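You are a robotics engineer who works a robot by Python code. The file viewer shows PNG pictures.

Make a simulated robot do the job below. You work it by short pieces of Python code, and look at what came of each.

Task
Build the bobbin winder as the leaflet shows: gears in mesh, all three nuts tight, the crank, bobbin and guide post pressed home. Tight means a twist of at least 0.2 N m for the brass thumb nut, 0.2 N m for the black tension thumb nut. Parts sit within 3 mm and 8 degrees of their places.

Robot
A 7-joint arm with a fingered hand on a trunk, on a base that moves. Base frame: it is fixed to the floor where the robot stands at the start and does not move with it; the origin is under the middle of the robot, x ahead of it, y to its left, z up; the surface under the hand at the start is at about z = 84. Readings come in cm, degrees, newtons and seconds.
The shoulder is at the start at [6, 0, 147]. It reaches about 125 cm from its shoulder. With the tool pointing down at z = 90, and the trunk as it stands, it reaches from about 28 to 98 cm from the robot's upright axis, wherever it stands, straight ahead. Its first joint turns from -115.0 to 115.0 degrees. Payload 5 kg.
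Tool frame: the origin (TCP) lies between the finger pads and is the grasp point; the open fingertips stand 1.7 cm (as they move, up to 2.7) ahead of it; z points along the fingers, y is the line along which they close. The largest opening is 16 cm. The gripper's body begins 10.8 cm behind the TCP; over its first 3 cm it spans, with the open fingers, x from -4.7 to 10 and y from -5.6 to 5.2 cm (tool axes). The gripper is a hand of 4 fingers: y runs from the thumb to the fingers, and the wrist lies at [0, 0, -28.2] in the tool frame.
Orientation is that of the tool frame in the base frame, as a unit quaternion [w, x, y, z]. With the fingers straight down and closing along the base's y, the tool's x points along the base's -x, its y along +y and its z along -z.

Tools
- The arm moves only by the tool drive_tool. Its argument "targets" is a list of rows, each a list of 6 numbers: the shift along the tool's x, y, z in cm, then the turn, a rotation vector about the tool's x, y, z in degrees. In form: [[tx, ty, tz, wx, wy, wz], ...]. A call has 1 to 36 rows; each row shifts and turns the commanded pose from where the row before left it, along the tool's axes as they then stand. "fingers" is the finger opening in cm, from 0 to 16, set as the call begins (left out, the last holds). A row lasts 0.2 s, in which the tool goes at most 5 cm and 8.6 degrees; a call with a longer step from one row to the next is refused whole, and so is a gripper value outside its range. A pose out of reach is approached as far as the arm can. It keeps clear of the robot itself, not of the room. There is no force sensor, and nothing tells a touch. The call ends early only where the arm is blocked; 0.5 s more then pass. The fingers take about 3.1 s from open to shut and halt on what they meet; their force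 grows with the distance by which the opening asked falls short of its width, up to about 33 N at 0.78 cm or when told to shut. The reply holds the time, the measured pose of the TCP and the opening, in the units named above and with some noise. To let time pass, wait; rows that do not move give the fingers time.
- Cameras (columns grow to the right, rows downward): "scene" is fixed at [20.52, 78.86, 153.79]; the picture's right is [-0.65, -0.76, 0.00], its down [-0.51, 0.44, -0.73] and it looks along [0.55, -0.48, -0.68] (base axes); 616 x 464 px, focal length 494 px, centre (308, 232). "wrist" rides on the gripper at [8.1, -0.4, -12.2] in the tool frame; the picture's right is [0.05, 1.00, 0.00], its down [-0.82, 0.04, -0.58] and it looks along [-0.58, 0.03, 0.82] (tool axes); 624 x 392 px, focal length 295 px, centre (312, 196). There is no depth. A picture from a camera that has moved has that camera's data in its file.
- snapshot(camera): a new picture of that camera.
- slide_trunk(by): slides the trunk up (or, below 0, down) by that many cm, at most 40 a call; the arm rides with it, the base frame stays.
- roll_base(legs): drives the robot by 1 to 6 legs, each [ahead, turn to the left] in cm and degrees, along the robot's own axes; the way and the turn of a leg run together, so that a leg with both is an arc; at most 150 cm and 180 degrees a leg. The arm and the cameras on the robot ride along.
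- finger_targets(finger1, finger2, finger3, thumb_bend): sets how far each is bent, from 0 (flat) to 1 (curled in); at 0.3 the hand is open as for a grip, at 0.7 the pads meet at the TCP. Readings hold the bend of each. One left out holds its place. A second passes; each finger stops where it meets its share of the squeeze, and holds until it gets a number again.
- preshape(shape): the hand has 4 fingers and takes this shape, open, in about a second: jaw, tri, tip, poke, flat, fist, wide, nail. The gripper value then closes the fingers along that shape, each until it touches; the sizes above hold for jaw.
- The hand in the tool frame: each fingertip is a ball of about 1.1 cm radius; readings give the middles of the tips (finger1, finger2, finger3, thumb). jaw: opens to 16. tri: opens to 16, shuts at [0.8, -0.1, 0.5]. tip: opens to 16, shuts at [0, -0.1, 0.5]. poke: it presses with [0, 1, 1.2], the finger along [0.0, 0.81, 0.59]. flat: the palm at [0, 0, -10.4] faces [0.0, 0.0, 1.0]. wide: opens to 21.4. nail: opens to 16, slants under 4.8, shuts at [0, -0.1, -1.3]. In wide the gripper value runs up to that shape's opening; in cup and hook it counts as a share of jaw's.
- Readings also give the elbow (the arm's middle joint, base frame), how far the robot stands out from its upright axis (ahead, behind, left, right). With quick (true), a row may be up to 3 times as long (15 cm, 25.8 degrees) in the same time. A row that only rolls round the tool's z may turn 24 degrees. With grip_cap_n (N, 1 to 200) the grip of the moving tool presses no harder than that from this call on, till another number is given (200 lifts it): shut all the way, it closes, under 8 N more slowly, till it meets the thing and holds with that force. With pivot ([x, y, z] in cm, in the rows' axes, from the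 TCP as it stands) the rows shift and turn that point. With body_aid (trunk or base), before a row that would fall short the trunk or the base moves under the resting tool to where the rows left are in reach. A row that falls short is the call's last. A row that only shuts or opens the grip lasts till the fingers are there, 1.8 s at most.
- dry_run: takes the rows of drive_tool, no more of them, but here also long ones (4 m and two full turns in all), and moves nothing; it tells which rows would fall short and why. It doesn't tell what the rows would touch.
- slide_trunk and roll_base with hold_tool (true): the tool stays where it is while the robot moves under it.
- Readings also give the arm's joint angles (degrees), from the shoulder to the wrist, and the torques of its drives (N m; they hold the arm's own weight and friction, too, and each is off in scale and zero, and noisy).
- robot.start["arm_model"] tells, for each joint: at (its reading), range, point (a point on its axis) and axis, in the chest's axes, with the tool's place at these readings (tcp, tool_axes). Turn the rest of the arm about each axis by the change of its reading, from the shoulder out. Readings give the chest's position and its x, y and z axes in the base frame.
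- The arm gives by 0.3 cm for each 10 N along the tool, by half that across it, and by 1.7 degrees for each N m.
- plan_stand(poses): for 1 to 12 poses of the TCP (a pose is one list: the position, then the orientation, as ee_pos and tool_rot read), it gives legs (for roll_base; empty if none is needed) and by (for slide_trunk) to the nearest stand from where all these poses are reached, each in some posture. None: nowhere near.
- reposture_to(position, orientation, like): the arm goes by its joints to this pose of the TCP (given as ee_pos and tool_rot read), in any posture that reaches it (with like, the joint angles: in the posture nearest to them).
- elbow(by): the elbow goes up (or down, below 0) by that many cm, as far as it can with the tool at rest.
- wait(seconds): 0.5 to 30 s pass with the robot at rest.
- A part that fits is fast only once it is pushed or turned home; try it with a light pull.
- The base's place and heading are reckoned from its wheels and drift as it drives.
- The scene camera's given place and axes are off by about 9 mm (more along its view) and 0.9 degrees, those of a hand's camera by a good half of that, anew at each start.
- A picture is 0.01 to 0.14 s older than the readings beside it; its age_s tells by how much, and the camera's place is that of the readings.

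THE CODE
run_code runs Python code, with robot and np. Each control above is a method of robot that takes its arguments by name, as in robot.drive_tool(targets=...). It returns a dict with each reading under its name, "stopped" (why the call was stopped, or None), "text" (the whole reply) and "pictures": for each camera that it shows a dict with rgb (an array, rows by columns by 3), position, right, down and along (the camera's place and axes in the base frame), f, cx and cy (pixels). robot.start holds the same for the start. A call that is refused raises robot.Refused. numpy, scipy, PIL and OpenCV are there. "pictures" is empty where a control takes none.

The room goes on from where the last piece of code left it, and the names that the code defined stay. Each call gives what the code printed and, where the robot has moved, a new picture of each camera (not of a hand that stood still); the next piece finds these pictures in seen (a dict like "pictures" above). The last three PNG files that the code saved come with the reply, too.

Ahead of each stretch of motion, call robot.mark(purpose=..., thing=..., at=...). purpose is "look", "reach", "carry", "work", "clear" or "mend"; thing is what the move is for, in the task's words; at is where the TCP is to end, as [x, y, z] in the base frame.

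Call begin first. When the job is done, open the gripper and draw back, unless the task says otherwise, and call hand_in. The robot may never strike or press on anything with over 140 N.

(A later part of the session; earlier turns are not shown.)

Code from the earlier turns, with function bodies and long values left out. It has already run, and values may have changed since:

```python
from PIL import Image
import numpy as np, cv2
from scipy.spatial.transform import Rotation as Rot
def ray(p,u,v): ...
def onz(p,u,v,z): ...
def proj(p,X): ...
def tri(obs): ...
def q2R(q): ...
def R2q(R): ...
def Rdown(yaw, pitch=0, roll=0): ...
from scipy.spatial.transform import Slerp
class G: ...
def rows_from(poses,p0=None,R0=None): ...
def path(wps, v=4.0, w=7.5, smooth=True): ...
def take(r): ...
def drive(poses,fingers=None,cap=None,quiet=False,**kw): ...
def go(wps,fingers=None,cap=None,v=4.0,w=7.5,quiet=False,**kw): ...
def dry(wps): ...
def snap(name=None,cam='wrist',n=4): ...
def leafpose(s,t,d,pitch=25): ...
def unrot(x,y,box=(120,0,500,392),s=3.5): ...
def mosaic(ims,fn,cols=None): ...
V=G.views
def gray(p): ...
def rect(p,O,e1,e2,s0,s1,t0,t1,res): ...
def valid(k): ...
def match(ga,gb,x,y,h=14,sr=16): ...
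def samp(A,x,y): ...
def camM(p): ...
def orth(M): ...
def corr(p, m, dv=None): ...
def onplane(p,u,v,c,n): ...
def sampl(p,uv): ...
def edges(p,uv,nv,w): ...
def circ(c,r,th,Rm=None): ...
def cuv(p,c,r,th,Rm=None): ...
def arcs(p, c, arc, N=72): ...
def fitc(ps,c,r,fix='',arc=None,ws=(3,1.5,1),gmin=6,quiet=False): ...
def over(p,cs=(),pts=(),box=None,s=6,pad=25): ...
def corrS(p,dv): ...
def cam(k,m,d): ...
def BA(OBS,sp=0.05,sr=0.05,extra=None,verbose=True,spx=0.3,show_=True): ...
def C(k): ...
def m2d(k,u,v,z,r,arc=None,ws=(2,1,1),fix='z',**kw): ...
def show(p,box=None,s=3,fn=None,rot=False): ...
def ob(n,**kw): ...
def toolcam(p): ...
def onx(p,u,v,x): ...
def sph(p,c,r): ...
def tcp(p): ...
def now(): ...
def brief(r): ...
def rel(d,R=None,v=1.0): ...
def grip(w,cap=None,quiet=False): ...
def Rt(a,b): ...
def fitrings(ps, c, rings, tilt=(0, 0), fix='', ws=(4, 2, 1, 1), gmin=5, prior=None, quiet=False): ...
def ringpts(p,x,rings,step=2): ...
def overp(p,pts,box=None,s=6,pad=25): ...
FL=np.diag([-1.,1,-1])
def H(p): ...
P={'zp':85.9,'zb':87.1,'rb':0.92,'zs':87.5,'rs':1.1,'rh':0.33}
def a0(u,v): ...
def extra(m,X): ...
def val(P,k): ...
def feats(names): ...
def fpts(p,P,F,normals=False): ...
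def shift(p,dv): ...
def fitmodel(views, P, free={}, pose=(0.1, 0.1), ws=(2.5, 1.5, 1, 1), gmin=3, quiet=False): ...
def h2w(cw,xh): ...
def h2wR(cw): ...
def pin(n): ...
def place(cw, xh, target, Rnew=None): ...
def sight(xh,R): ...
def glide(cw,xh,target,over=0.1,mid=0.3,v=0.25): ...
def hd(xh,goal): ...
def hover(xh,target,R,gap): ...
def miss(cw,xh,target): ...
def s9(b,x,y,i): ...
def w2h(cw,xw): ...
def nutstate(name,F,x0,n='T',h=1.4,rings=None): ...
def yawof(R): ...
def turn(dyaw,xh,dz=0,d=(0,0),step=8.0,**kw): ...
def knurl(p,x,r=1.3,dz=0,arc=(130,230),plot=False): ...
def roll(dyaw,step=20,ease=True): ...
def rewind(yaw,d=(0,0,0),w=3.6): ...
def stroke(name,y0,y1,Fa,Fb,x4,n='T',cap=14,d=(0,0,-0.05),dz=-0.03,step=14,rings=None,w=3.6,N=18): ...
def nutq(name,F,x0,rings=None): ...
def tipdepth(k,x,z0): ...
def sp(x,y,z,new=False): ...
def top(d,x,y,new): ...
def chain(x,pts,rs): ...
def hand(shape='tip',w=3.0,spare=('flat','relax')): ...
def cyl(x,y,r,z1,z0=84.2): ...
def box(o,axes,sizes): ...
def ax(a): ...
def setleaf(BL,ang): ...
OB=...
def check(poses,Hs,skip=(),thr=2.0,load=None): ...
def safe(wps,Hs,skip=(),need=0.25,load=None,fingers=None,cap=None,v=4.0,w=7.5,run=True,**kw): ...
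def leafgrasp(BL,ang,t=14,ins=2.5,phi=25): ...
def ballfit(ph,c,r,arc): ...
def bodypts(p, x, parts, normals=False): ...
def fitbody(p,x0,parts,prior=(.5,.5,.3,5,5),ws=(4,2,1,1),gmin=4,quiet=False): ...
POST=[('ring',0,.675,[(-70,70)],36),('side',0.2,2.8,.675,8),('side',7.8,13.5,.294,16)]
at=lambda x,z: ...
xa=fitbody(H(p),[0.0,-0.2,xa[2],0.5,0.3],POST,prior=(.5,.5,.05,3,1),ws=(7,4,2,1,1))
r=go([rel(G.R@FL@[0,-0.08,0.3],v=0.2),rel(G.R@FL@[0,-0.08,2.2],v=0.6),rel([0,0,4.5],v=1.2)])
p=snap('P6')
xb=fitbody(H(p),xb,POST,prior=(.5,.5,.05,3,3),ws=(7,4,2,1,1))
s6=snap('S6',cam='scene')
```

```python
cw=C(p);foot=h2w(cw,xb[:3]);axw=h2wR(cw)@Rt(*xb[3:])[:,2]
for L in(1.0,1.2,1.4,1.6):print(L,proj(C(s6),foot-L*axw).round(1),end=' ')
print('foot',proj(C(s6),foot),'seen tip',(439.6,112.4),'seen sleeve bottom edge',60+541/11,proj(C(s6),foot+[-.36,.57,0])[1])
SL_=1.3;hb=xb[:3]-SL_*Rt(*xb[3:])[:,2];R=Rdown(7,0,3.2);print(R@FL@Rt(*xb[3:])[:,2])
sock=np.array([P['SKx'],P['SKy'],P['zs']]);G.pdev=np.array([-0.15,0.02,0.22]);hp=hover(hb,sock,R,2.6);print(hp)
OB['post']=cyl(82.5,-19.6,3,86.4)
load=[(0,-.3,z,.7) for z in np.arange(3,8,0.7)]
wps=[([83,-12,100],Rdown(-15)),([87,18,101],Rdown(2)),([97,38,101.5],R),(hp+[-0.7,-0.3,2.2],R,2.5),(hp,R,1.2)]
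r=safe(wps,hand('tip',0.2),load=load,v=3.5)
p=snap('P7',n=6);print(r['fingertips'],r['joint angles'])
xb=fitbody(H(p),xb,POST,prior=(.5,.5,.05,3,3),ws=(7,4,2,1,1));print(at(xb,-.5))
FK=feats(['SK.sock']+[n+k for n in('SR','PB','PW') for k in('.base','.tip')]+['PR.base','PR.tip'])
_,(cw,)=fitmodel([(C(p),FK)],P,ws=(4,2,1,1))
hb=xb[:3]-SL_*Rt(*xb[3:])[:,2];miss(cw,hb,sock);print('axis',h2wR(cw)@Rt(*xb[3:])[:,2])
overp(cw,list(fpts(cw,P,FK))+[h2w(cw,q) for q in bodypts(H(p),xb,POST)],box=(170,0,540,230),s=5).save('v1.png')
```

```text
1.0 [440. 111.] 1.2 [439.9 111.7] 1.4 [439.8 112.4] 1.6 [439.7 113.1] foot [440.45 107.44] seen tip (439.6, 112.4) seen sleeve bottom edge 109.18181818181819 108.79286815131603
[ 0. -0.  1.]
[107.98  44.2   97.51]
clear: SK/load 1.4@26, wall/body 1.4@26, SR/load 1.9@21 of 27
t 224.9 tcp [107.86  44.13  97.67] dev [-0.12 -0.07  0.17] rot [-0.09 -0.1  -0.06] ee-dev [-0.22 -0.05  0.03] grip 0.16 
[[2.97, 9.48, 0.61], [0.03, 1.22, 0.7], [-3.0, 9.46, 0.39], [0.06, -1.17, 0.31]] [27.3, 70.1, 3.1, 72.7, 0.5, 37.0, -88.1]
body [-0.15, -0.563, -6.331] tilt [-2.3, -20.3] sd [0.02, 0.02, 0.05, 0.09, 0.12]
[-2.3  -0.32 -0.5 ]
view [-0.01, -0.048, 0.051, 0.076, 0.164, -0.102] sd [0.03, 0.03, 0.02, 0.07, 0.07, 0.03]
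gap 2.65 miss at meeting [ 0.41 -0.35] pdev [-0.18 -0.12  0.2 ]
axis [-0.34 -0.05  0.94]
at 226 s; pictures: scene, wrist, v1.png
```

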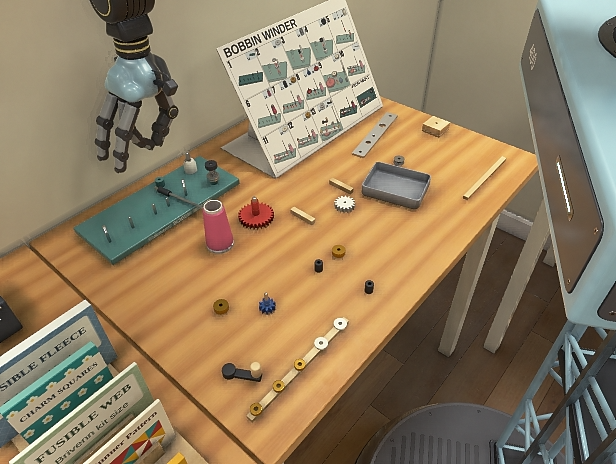

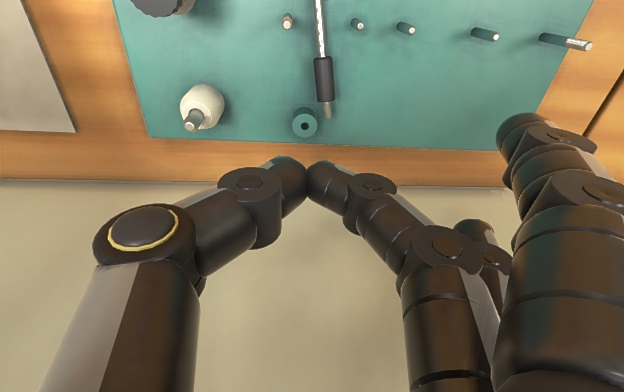

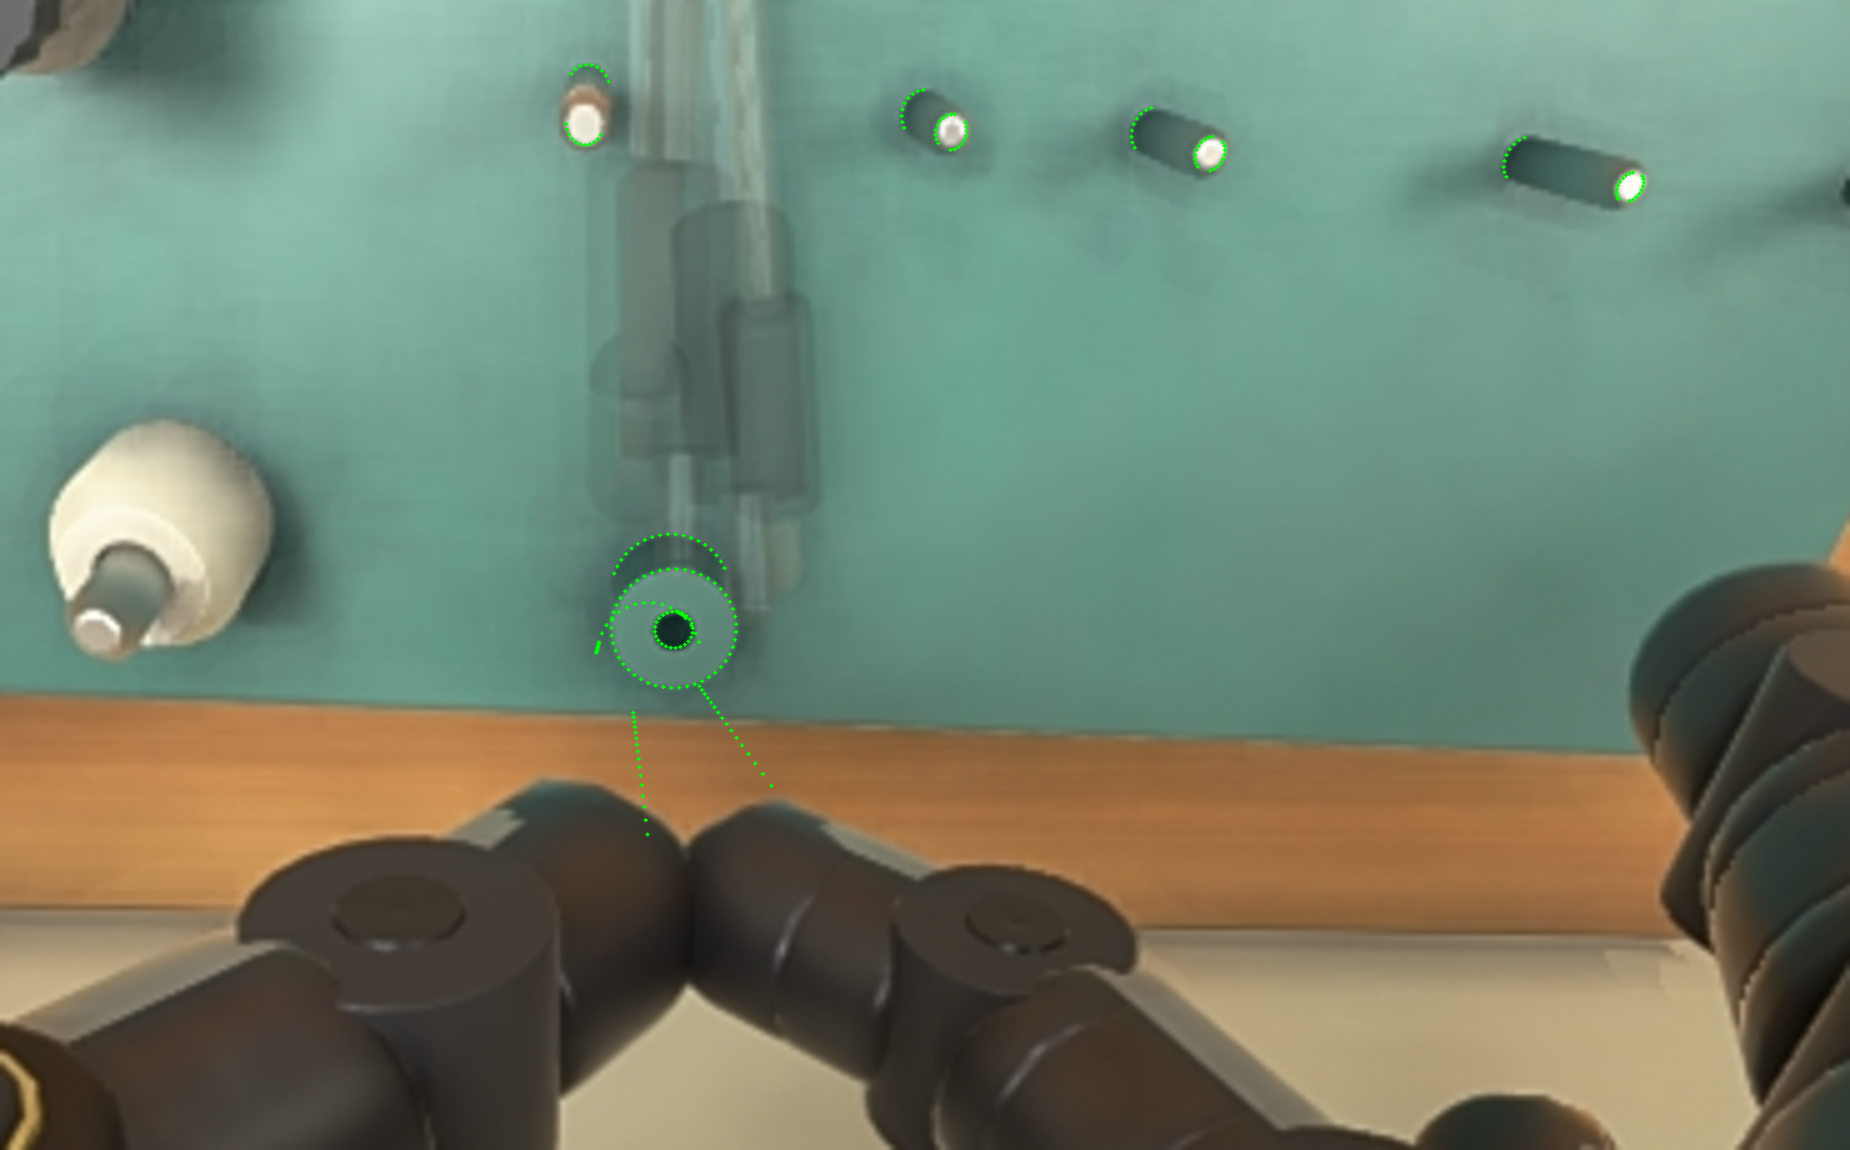

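```python
raw=V['P7']['raw']
p=snap('P8',n=3);s7=snap('S7',cam='scene',n=4)
mosaic([show(x,(240,0,400,240),1.7) for x in raw]+[show(p,(240,0,400,240),1.7)],'v1.png')
mosaic([show(s7,(140,140,270,260),8),show(p,(250,0,400,150),6)],'v2.png')
```

```text
at 226 s; pictures: v1.png
```

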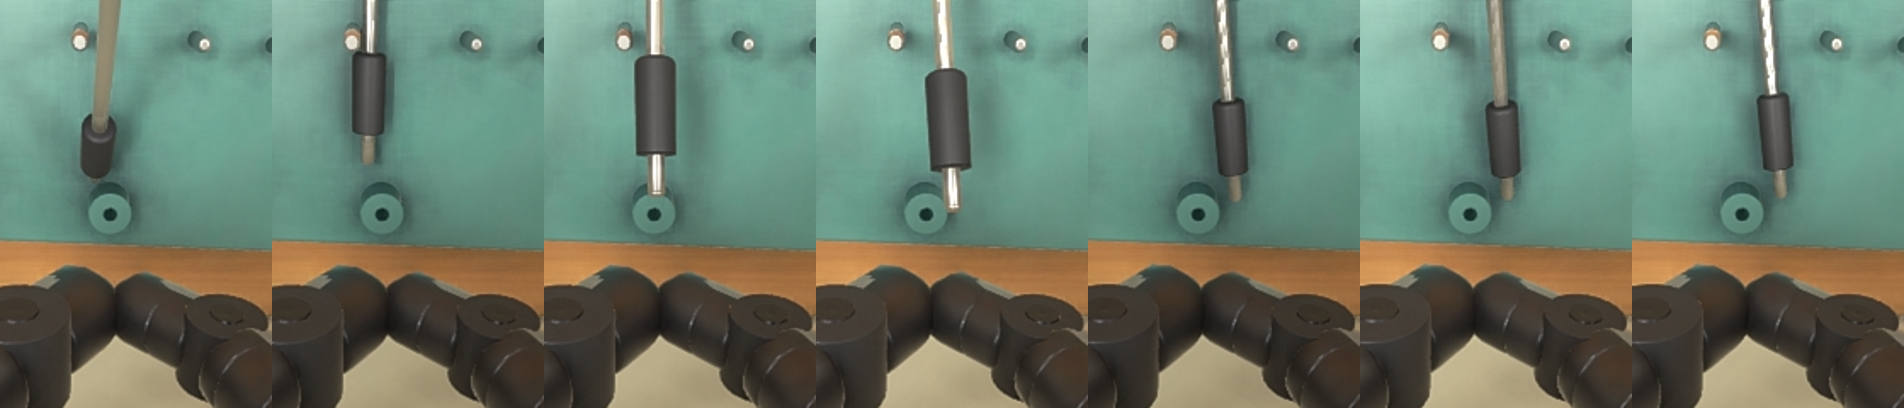

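```python
s7=snap('S7',cam='scene',n=4);p=snap('P8',n=3);print(np.abs(p['raw'][0].astype(int)-V['P8']['raw'][2]).mean())
mosaic([show(s7,(145,155,255,255),9),show(p,(260,0,380,150),6)],'v2.png')
```

```text
15.479947507849294
at 226 s; pictures: v2.png
```

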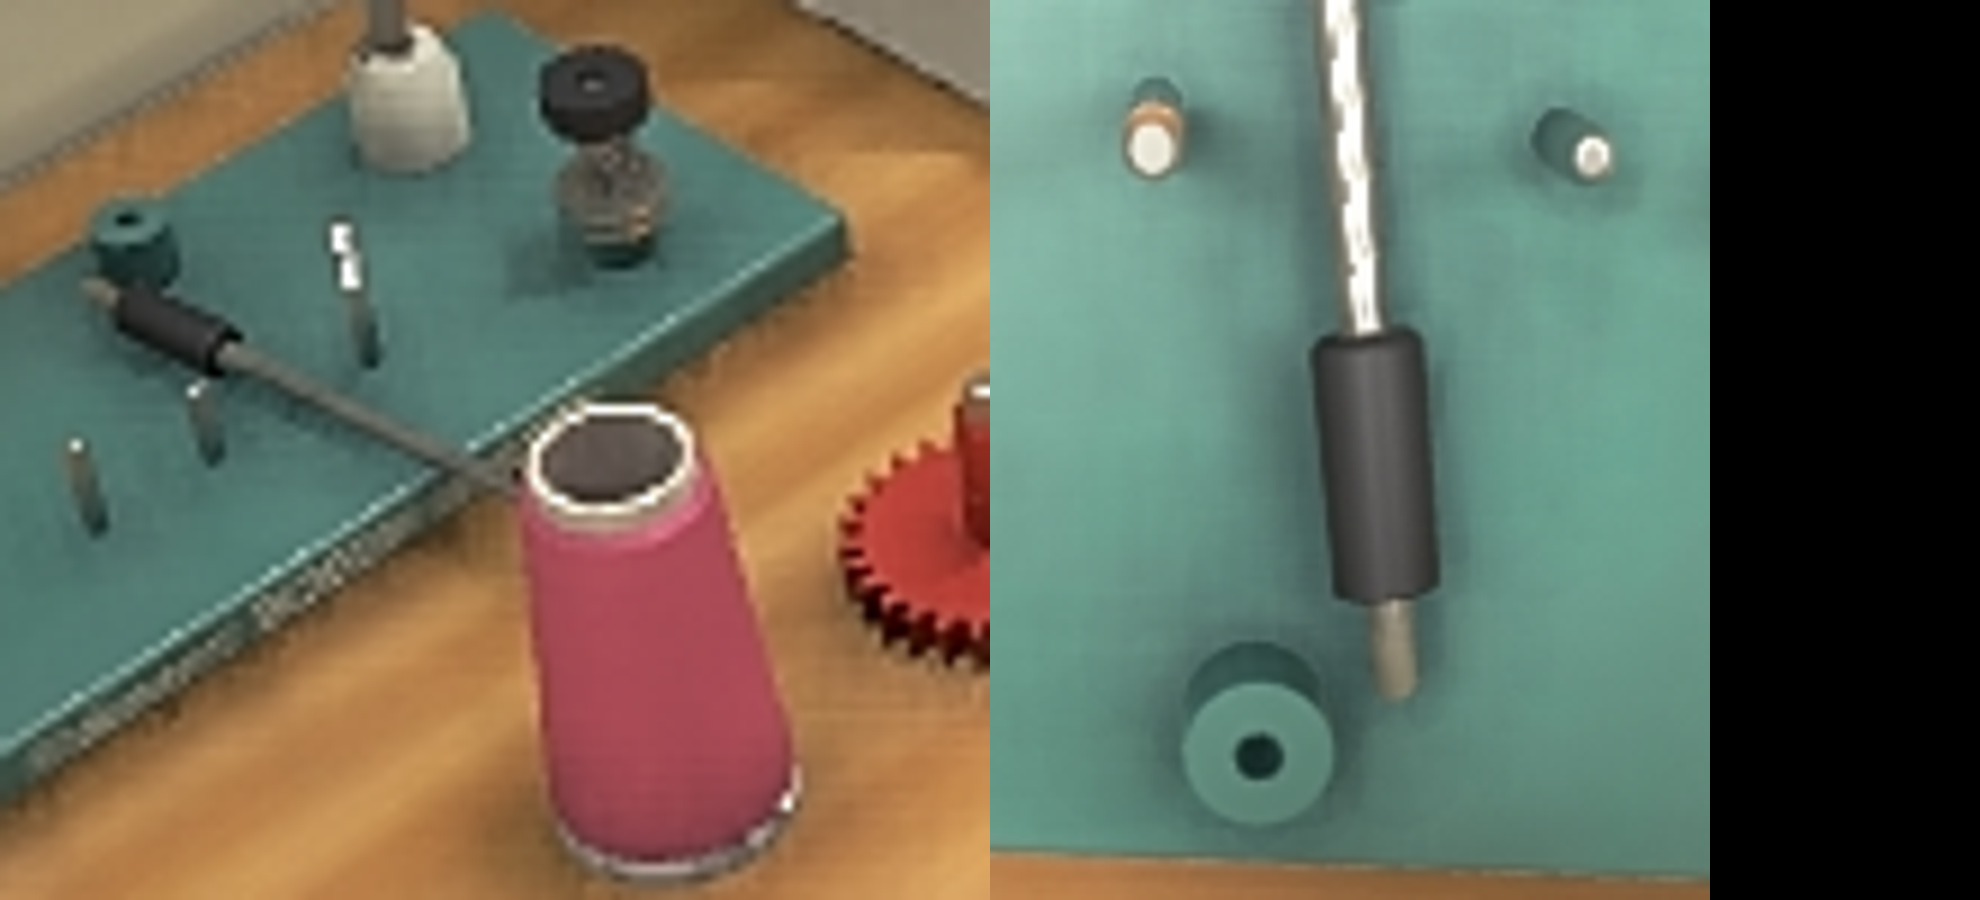

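```python
_,(cw,)=fitmodel([(C(p),FK)],P,ws=(4,2,1,1))
def px(x,y):return(260+(x-990)/6,y/6)
s_tip=onz(cw,*px(1396,695),86.65);s_a=onz(cw,*px(1387,597),86.62);s_b=onz(cw,*px(1367,340),86.5);s_c=onz(cw,*px(1340,0),86.35)
print(s_tip,s_a,s_b,s_c,np.linalg.norm(s_tip-s_a),np.linalg.norm(s_a-s_b))
pd=(s_a-s_c)/np.linalg.norm(s_a-s_c);pyaw=np.degrees(np.arctan2(pd[1],pd[0]));print(pyaw,'eyelet',s_a-16*pd)
gp=s_a-9.6*pd;print('grasp',gp)
OB['plate']=box([98.85,30.3,84.2],ax(6.45),[13.6,33.6,1.7])
R=Rdown(pyaw)
G0=(G.p,G.R);G.p=np.r_[gp[:2],90];G.R=R;check([(np.r_[gp[:2],85.95],R)],hand('nail',1.8,('flat',)),skip=['table']);G.p,G.R=G0
robot.mark(purpose="mend",thing="guide post",at=[round(gp[0],1),round(gp[1],1),86])
r=take(robot.preshape(shape='nail'))
hv=np.r_[gp[:2],89.6]-R@FL@[0,-0.15,0]-[-0.15,-0.05,0.15]
r=safe([(hv+[0,0,5],R,1.2),(hv,R,1.0)],hand('nail',3,('flat',)),fingers=1.8);print(r['fingertips'])
p=snap('P9')
show(p,(200,0,440,260),4.5,'v1.png');
```

```text
view [-0.006, -0.05, 0.04, 0.083, 0.163, -0.113] sd [0.03, 0.03, 0.02, 0.07, 0.07, 0.03]
[108.02  46.27  86.65] [106.77  45.88  86.62] [103.83  45.03  86.5 ] [100.55  44.06  86.35] 1.310338739925929 3.062325923201718
16.323194495620584 eyelet [91.43 41.39 85.95]
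grasp [97.56 43.19 86.22]
clear: tension/pinch -0.6@0, plate/pinch 0.1@0, plate/spare 0.4@0, PR/spare 1.7@0 of 1
clear: tension/pinch 0.8@15, wall/body 1.6@0 of 16
t 230.3 tcp [97.66 43.21 89.64] dev [-0.01 -0.17  0.19] rot [-0.1  -0.26 -0.24] ee-dev [-0.21 -0.01  0.15] grip 1.81 
[[2.93, 12.15, -1.25], [0.06, 1.82, -1.36], [-3.03, 11.86, -0.9], [0.05, -2.16, -1.34]]
at 230 s; pictures: scene, wrist, v1.png
```

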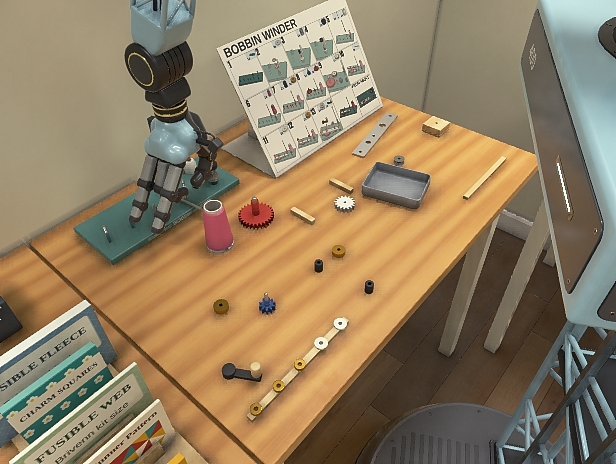

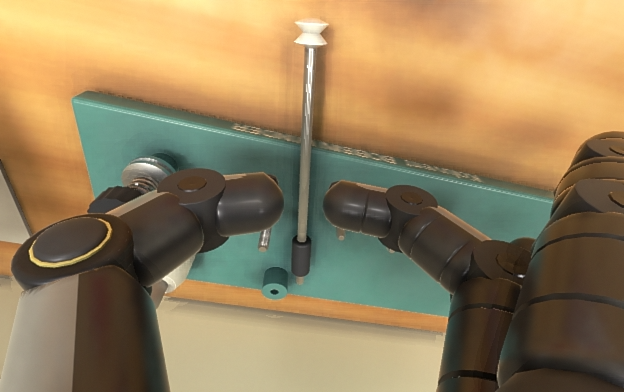

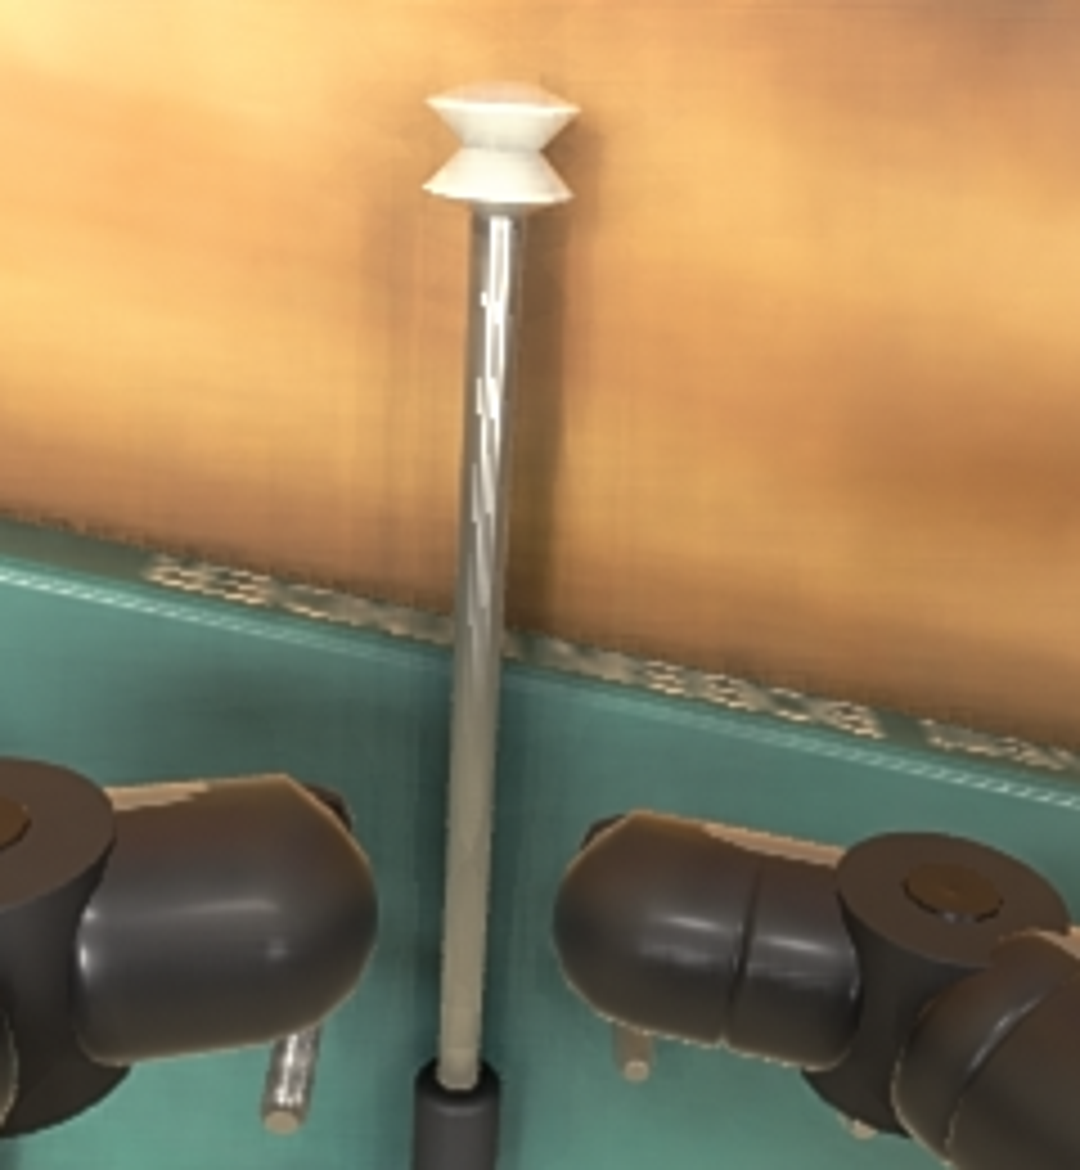

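```python
cw=C(p);FQ=feats(['SK.sock','SR.tip'])
_,(cw,)=fitmodel([(cw,FQ)],P,ws=(3,2,1))
q1=onz(cw,200+497/4.5,215/4.5,85.98);q2=onz(cw,200+460/4.5,1080/4.5,86.5);print(q1,q2,'head top',onz(cw,200+503/4.5,100/4.5,85.93))
print(w2h(cw,q1),w2h(cw,q2))
def Rside(hd_,pitch=0):
    a=np.radians(hd_);z_=np.array([np.cos(a),np.sin(a),0]);x_=np.array([0,0,1.]);return np.c_[x_,np.cross(z_,x_),z_]
for hd_ in(-20,-35,-55):
    Rs=Rside(hd_);sl=Slerp([0,1],Rot.from_matrix([G.R,Rs]));print(hd_,np.degrees(Rot.from_matrix(G.R.T@Rs).magnitude()))
    dry([(np.array([95,43,106.]),G.R)]+[(np.array([95+4*f,43+3*f,106+2*f]),sl(f).as_matrix()) for f in(.25,.5,.75,1)]+[(np.array([108.8,44.5,103]),Rs),(np.array([108.8,44.5,99]),Rs)])
```

```text
view [-0.043, 0.047, -0.027, 0.001, 0.112, 0.064] sd [0.04, 0.03, 0.05, 0.09, 0.07, 0.07]
[92.33 41.55 85.98] [103.88  45.04  86.5 ] head top [91.32 41.26 85.93]
[-5.54 -0.17 -3.61] [ 6.52 -0.04 -3.11]
-20 154.53449074845278
every row is in reach
fingertips at the last pose, as now bent (base frame): [[103.4, 33.6, 102.1], [106.9, 43.3, 99.1], [103.7, 33.7, 96.1], [108.1, 47.1, 99.1]]
-35 144.33730892803294
every row is in reach
fingertips at the last pose, as now bent (base frame): [[100.7, 35.3, 102.1], [106.6, 43.8, 99.1], [101.1, 35.3, 96.1], [108.8, 47.1, 99.1]]
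-55 131.30862541309833
every row is in reach
fingertips at the last pose, as now bent (base frame): [[98.0, 38.6, 102.1], [106.5, 44.5, 99.1], [98.4, 38.5, 96.1], [109.6, 46.9, 99.1]]
at 230 s; pictures: scene, wrist
```

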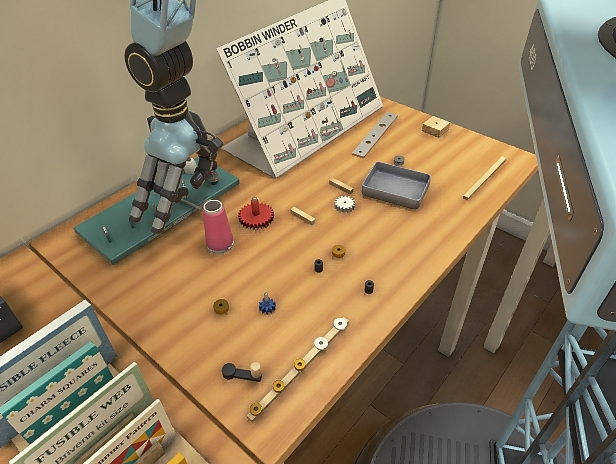

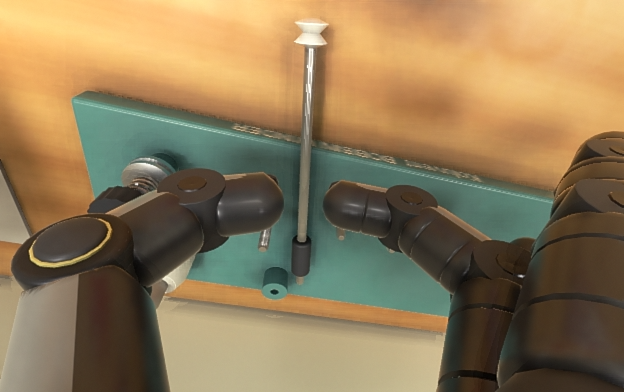

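```python
d=hd([-2.65,-0.14,-3.49],[0,-0.12,0.45])
r=safe([rel(d*[1,1,0.3],v=1.2),rel(d,v=0.8)],hand('nail',1.8,('flat',)),skip=['plate'],need=0.2);print(r['fingertips'])
p0=snap('P10')
r=grip(0,cap=8);print(r['fingertips'],r['bend'])
p=snap('P11')
mosaic([show(p0,(245,120,365,250),7),show(p,(245,120,365,250),7)],'v1.png')
```

```text
clear: tension/pinch 1.2@7, cone/spare 1.2@7, table/pinch 1.4@7, table/spare 1.7@7 of 8
t 232.2 tcp [94.92 42.53 85.52] dev [-0.21 -0.08  0.01] rot [-0.04 -0.1  -0.18] ee-dev [-0.17  0.02  0.11] grip 1.81 
[[3.03, 12.39, -1.3], [0.02, 1.86, -1.23], [-2.98, 12.11, -1.15], [0.05, -2.16, -1.34]]
t 233.6 tcp [94.92 42.54 85.57] dev [-0.22 -0.08  0.06] rot [-0.03 -0.14 -0.17] ee-dev [-0.17  0.03  0.16] grip 0.0 
tips [0.04, 0.86, -1.15] [-0.03, -1.34, -1.25]
[[2.94, 12.25, -1.23], [0.04, 0.86, -1.15], [-3.02, 11.95, -0.97], [-0.03, -1.34, -1.25]] [0.03, 0.75, 0.05, 0.84]
at 234 s; pictures: scene, wrist, v1.png
```

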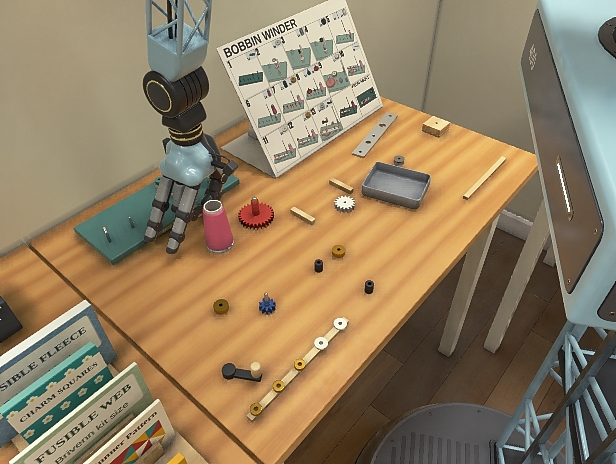

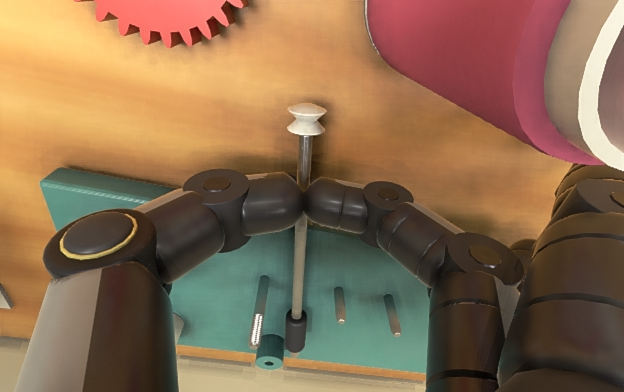

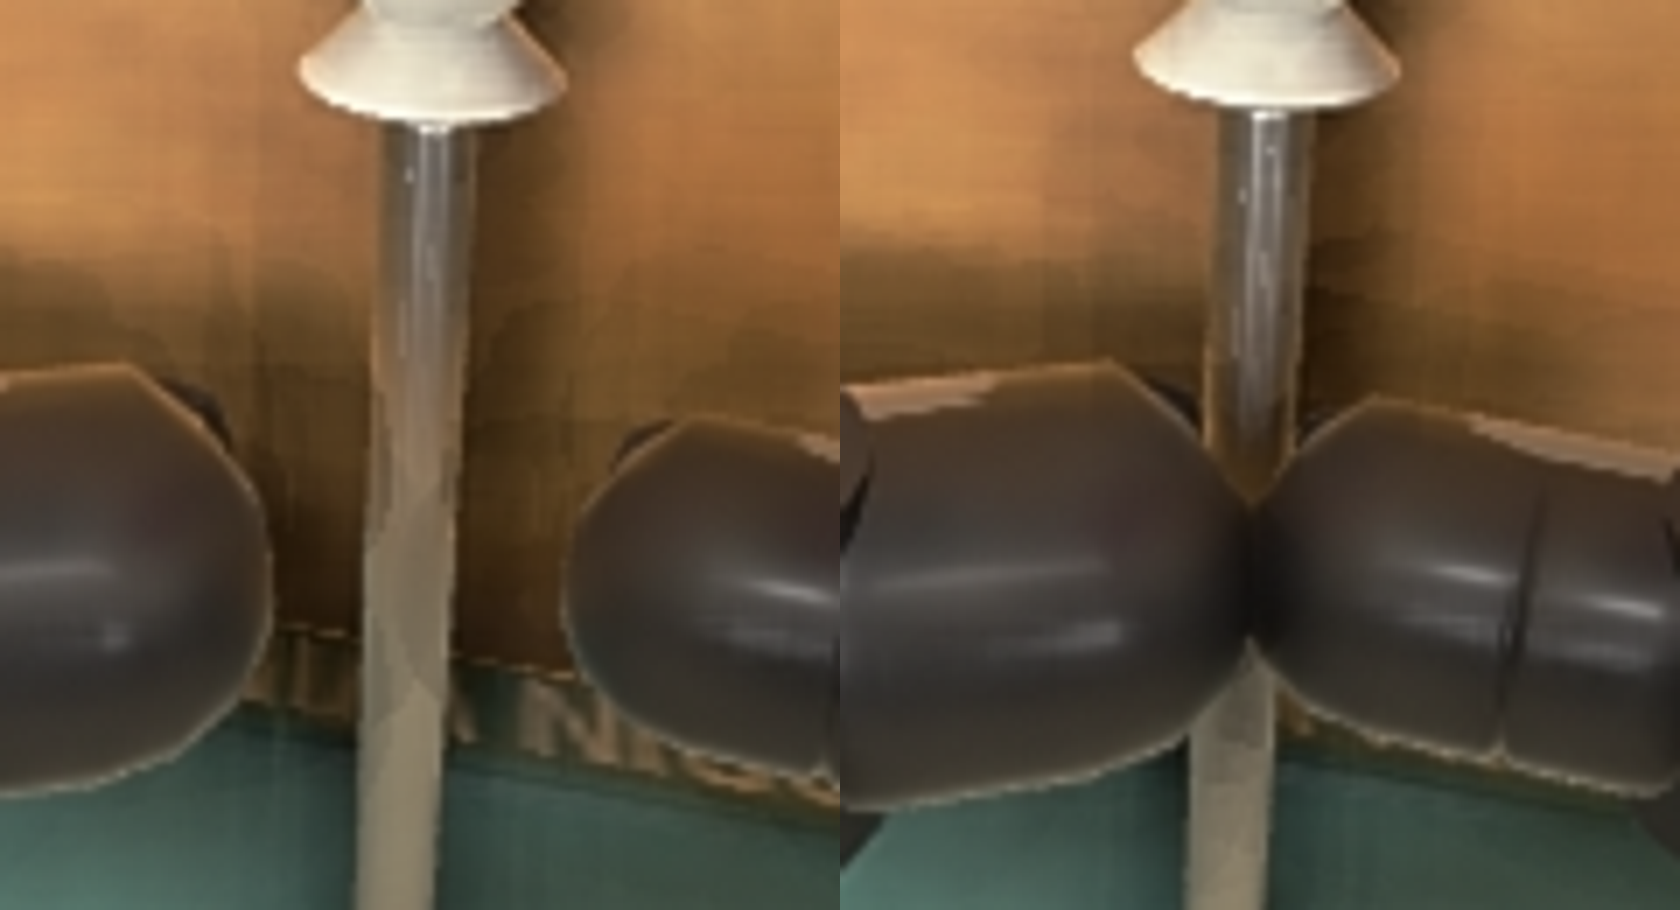

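```python
r=go([rel([0,0,1.6],v=0.5)],fingers=0,cap=15);print(r['fingertips'],r['bend'])
p=snap('P12');s8=snap('S8',cam='scene')
mosaic([show(p,(240,80,370,385),3),show(V['P11'],(240,80,370,385),3),show(s8,(140,140,240,260),7.6)],'v1.png') if False else None
M=Image.new('RGB',(1560,915));M.paste(show(V['P11'],(240,80,370,385),3),(0,0));M.paste(show(p,(240,80,370,385),3),(395,0));M.paste(show(s8,(140,140,240,260),7.6),(795,0));M.save('v1.png')
```

```text
t 235.2 tcp [95.04 42.38 87.21] dev [-0.09 -0.24  0.1 ] rot [-0.19 -0.15 -0.3 ] ee-dev [-0.19  0.05  0.09] grip 0.0 
[[2.98, 9.93, 0.28], [-0.03, 0.77, -1.14], [-3.01, 9.49, 0.32], [0.06, -1.31, -1.28]] [0.24, 0.75, 0.26, 0.85]
at 235 s; pictures: scene, wrist, v1.png
```

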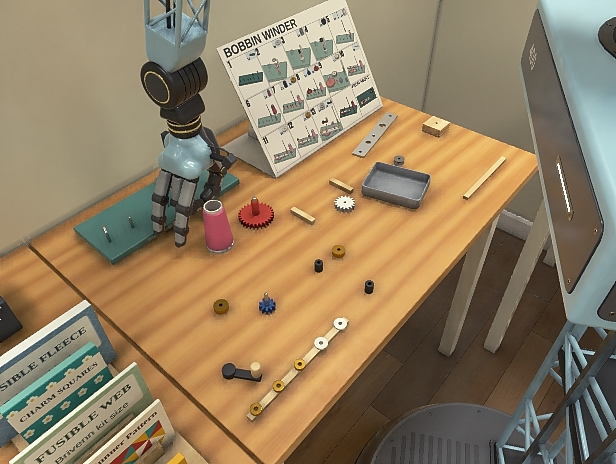

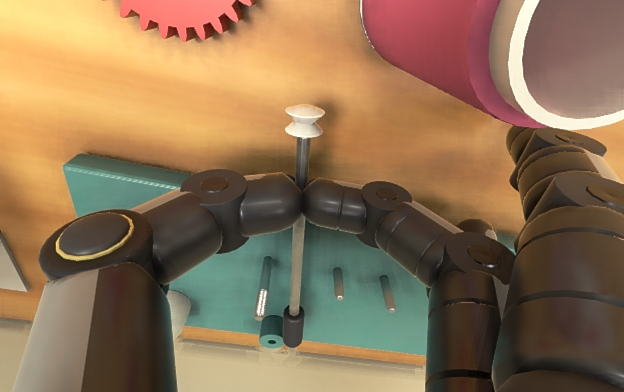

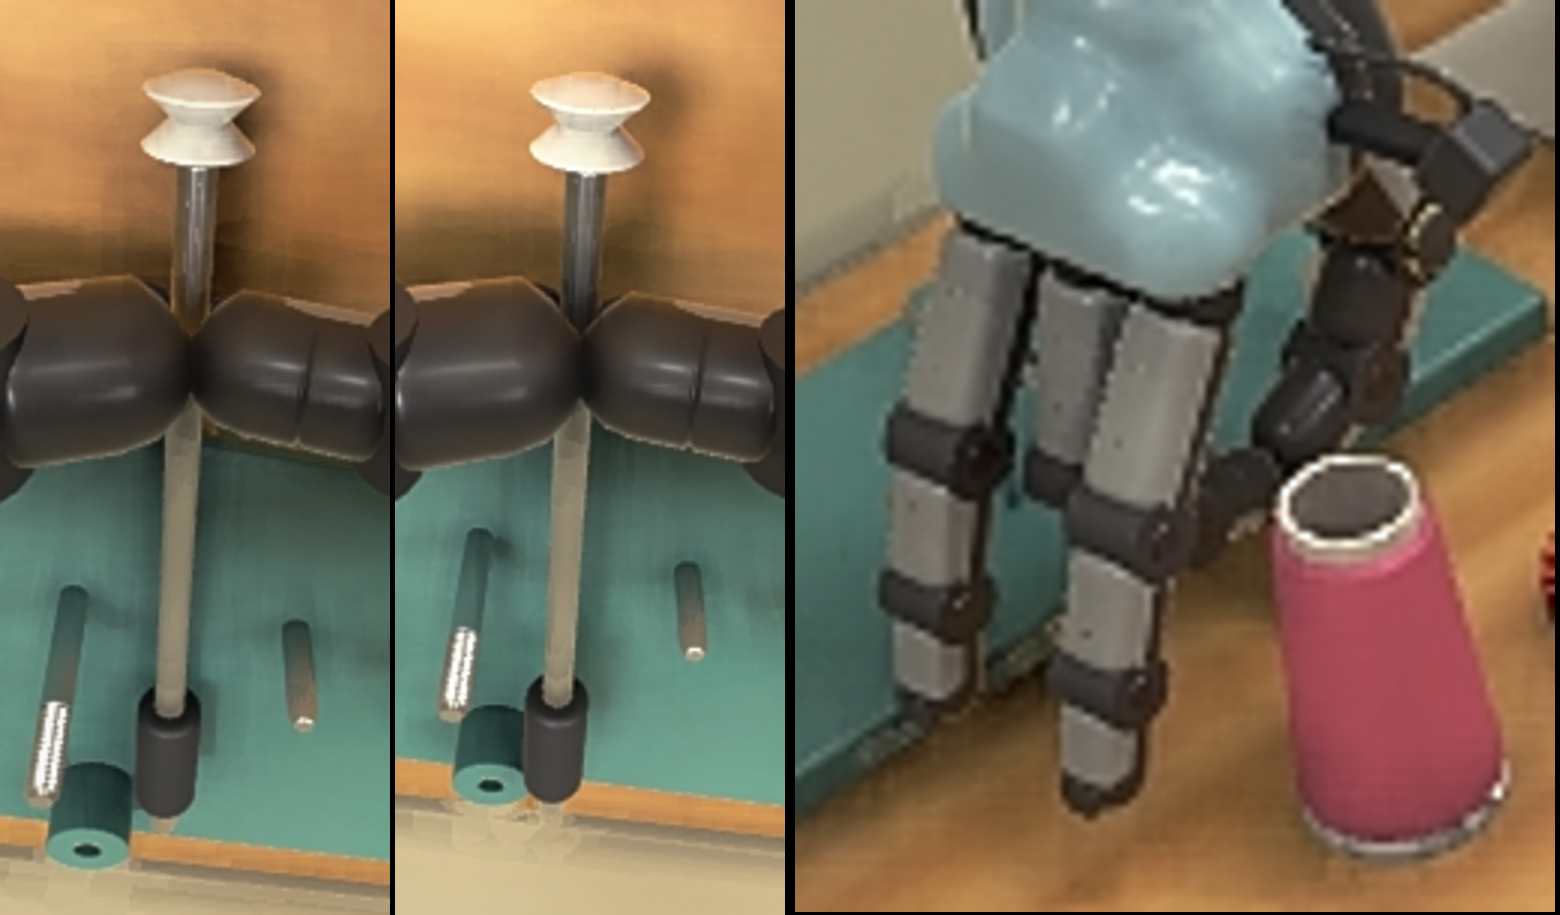

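```python
def blob(p,box,thr=75):
    g=gray(p)[box[1]:box[3],box[0]:box[2]];m=np.clip((thr*gray(p).mean()/gray(V['P12']).mean()-g)/15,0,1);yy,xx=np.mgrid[box[1]:box[3],box[0]:box[2]];return np.array([(m*xx).sum()/m.sum(),(m*yy).sum()/m.sum(),m.sum()])
r=take(robot.wait(seconds=3));p=snap('P13');print(r['fingertips'])
print(blob(V['P12'],(283,295,312,355)),blob(p,(283,295,312,355)))
mosaic([show(V[k],b,6) for b in[(270,90,340,180),(260,280,330,370)] for k in('P12','P13')],'v1.png')
```

```text
[[3.06, 9.45, 0.35], [-0.03, 0.77, -1.14], [-2.93, 9.52, 0.55], [0.06, -1.31, -1.28]]
[292.84 324.65 442.73] [292.86 324.48 433.46]
at 238 s; pictures: scene, wrist, v1.png
```

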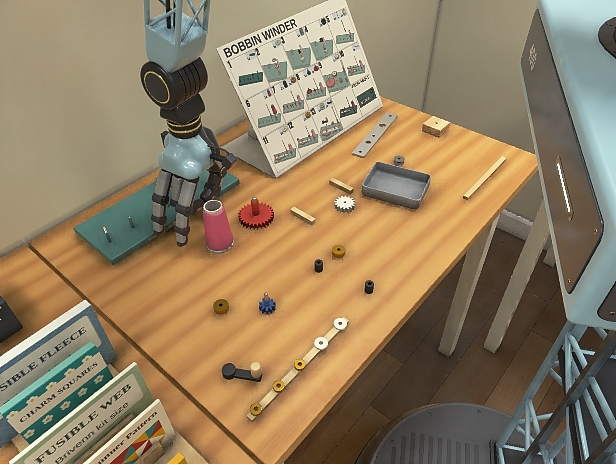

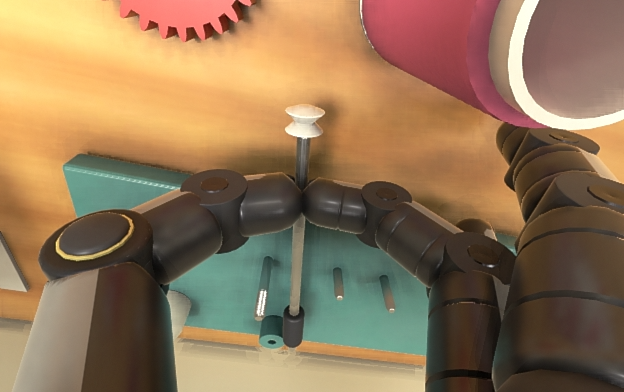

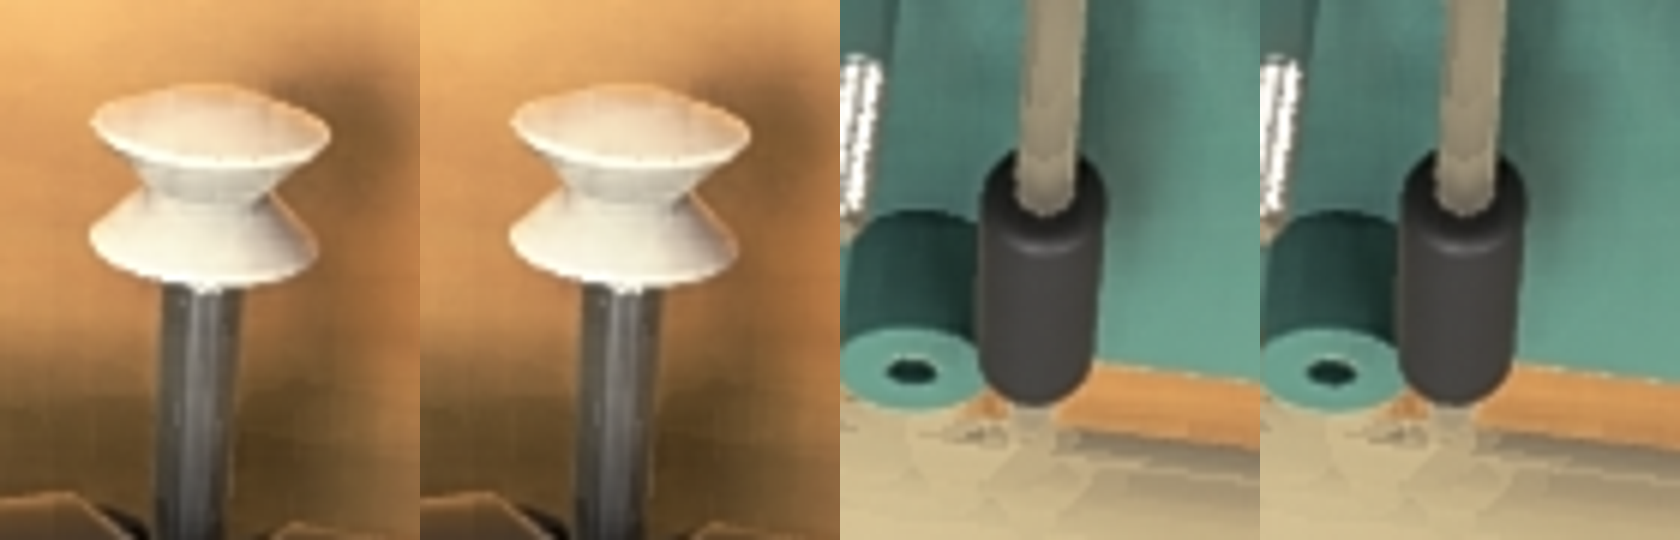

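```python
SF=np.array([[0,0,1.],[0,-1,0],[1,0,0]])   # side frame from tool frame: x ahead (fingers), z up (camera side)
def Hs_(p):
    if isinstance(p,str):p=V[p]
    M=SF@G.camR;return corr(dict(p,position=SF@G.camt,right=M[:,0],down=M[:,1],along=M[:,2]),G.m)
def s2h(x): return FL@SF.T@np.array(x)
POST2=[('ring',0,.675,[(-70,70)],36),('side',0.2,2.6,.675,8),('side',3.8,10.3,.294,14),('side',13.7,14.6,.294,4)]
ph=Hs_('P13');xs=fitbody(ph,[-0.45,0.3,-12.2,0,0],POST2,prior=(.5,.5,.5,3,3),ws=(6,3,2,1,1));print(at(xs,0))
overp(ph,list(bodypts(ph,xs,POST2)),box=(260,90,340,370),s=4).save('v1.png')
hb=s2h(xs[:3]-1.33*Rt(*xs[3:])[:,2])
def upright(hd_,xs):
    R=Rside(hd_);a=R@SF.T@Rt(*xs[3:])[:,2];rv=np.cross(a,[0,0,1]);return Rot.from_rotvec(rv/np.linalg.norm(rv)*np.arcsin(np.linalg.norm(rv))).as_matrix()@R
Rs=upright(-35,xs);G.pdev=np.array([-0.1,0,0.15]);hp=hover(hb,sock,Rs,3.0);print(hp,sight(hb,Rs))
sl=Slerp([0,1],Rot.from_matrix([G.R,Rs]));S_=lambda f:sl(f).as_matrix()
load=[(x_,-.3,-.45,.8) for x_ in np.arange(-13,4.1,1.0)]
wps=[([95.8,42.7,92],G.R,1.2),([96.5,43,98],S_(0.03),2),([98,44,104],S_(0.3)),([102,45.5,106.5],S_(0.7)),(hp+[-1.5,1,2],S_(0.97)),(hp,Rs,1.0)]
safe(wps,hand('nail',0.2,('relax',)),load=load,v=2.5,w=6,run=False,need=-9);dry(wps);
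```

```text
body [-1.009, 0.362, -11.873] tilt [0.4, 2.6] sd [0.11, 0.01, 0.21, 0.04, 1.11]
[-0.46  0.28  0.  ]
[107.74  45.   103.58] [ 0.46 -0.33 -1.  ]
clear: SK/load 0.1@0, plate/spare 0.3@0, SR/load 0.8@2, plate/load 1.0@0, cone/spare 1.4@0, PB/load 1.5@0, table/spare 1.6@0, tension/pinch 1.9@0 of 35
every row is in reach
fingertips at the last pose, as now bent (base frame): [[102.4, 37.1, 106.8], [106.2, 45.0, 103.6], [102.6, 36.9, 100.8], [107.3, 46.9, 103.6]]
at 238 s; pictures: scene, wrist, v1.png
```

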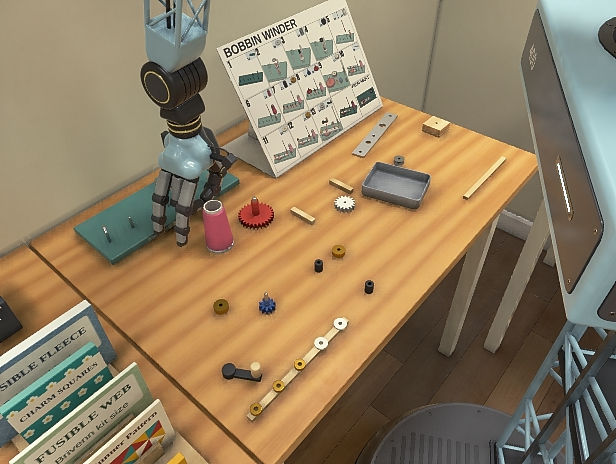

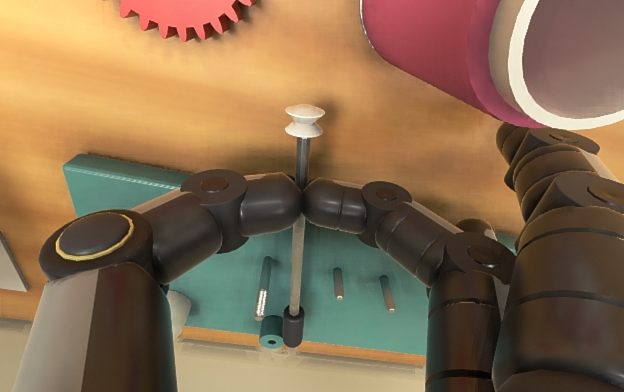

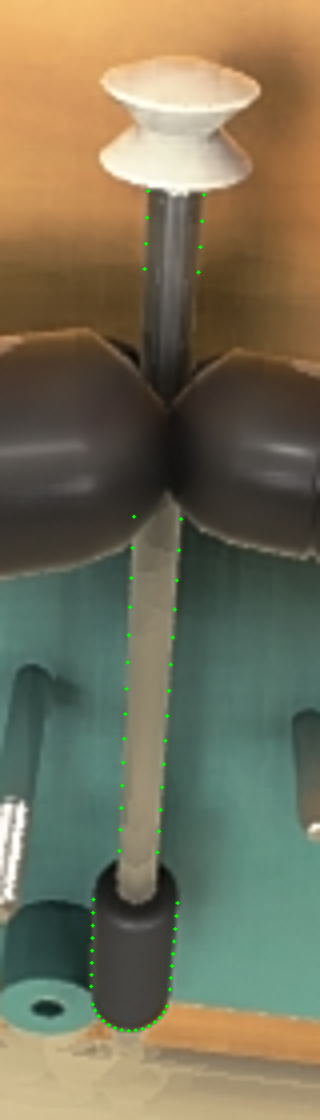

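```python
robot.mark(purpose="carry",thing="guide post",at=[109,44.8,99.5])
wps=[rel([0,0.1,2],v=0.9)]+wps
r=safe(wps,hand('nail',0.2,('relax',)),load=load,v=2.5,w=6,need=0.05);print(r['fingertips'],r['joint angles'],r['elbow'])
p=snap('P14',n=6);s9_=snap('S9',cam='scene')
ph=Hs_(p);xs=fitbody(ph,xs,POST2,prior=(.5,.5,.5,3,3),ws=(6,3,2,1,1));print(at(xs,0))
cw=C(p)
overp(cw,list(fpts(cw,P,FK))+[h2w(cw,s2h(q)) for q in bodypts(ph,xs,POST2)],box=(200,250,420,392),s=7).save('v1.png')
```

```text
clear: SK/load 0.1@0, plate/spare 0.3@0, SR/load 0.9@0, plate/load 1.0@0, cone/spare 1.4@0, PB/load 1.5@1, table/spare 1.5@0, tension/pinch 1.9@0 of 36
t 245.8 tcp [107.7   44.99 103.65] dev [-0.04 -0.01  0.08] rot [-0.2   0.28 -0.14] ee-dev [0.09 0.07 0.08] grip 0.0 
[[3.06, 9.45, 0.35], [-0.03, 0.77, -1.14], [-2.93, 9.52, 0.55], [0.0, -1.33, -1.28]] [-26.9, 98.9, -43.6, 82.0, -72.7, 50.3, -99.5] [54.55, 70.8, 136.12]
body [-0.674, 0.29, -11.893] tilt [0.1, 3.0] sd [0.1, 0.01, 0.18, 0.04, 1.09]
[-0.06  0.27  0.  ]
at 246 s; pictures: scene, wrist, v1.png
```

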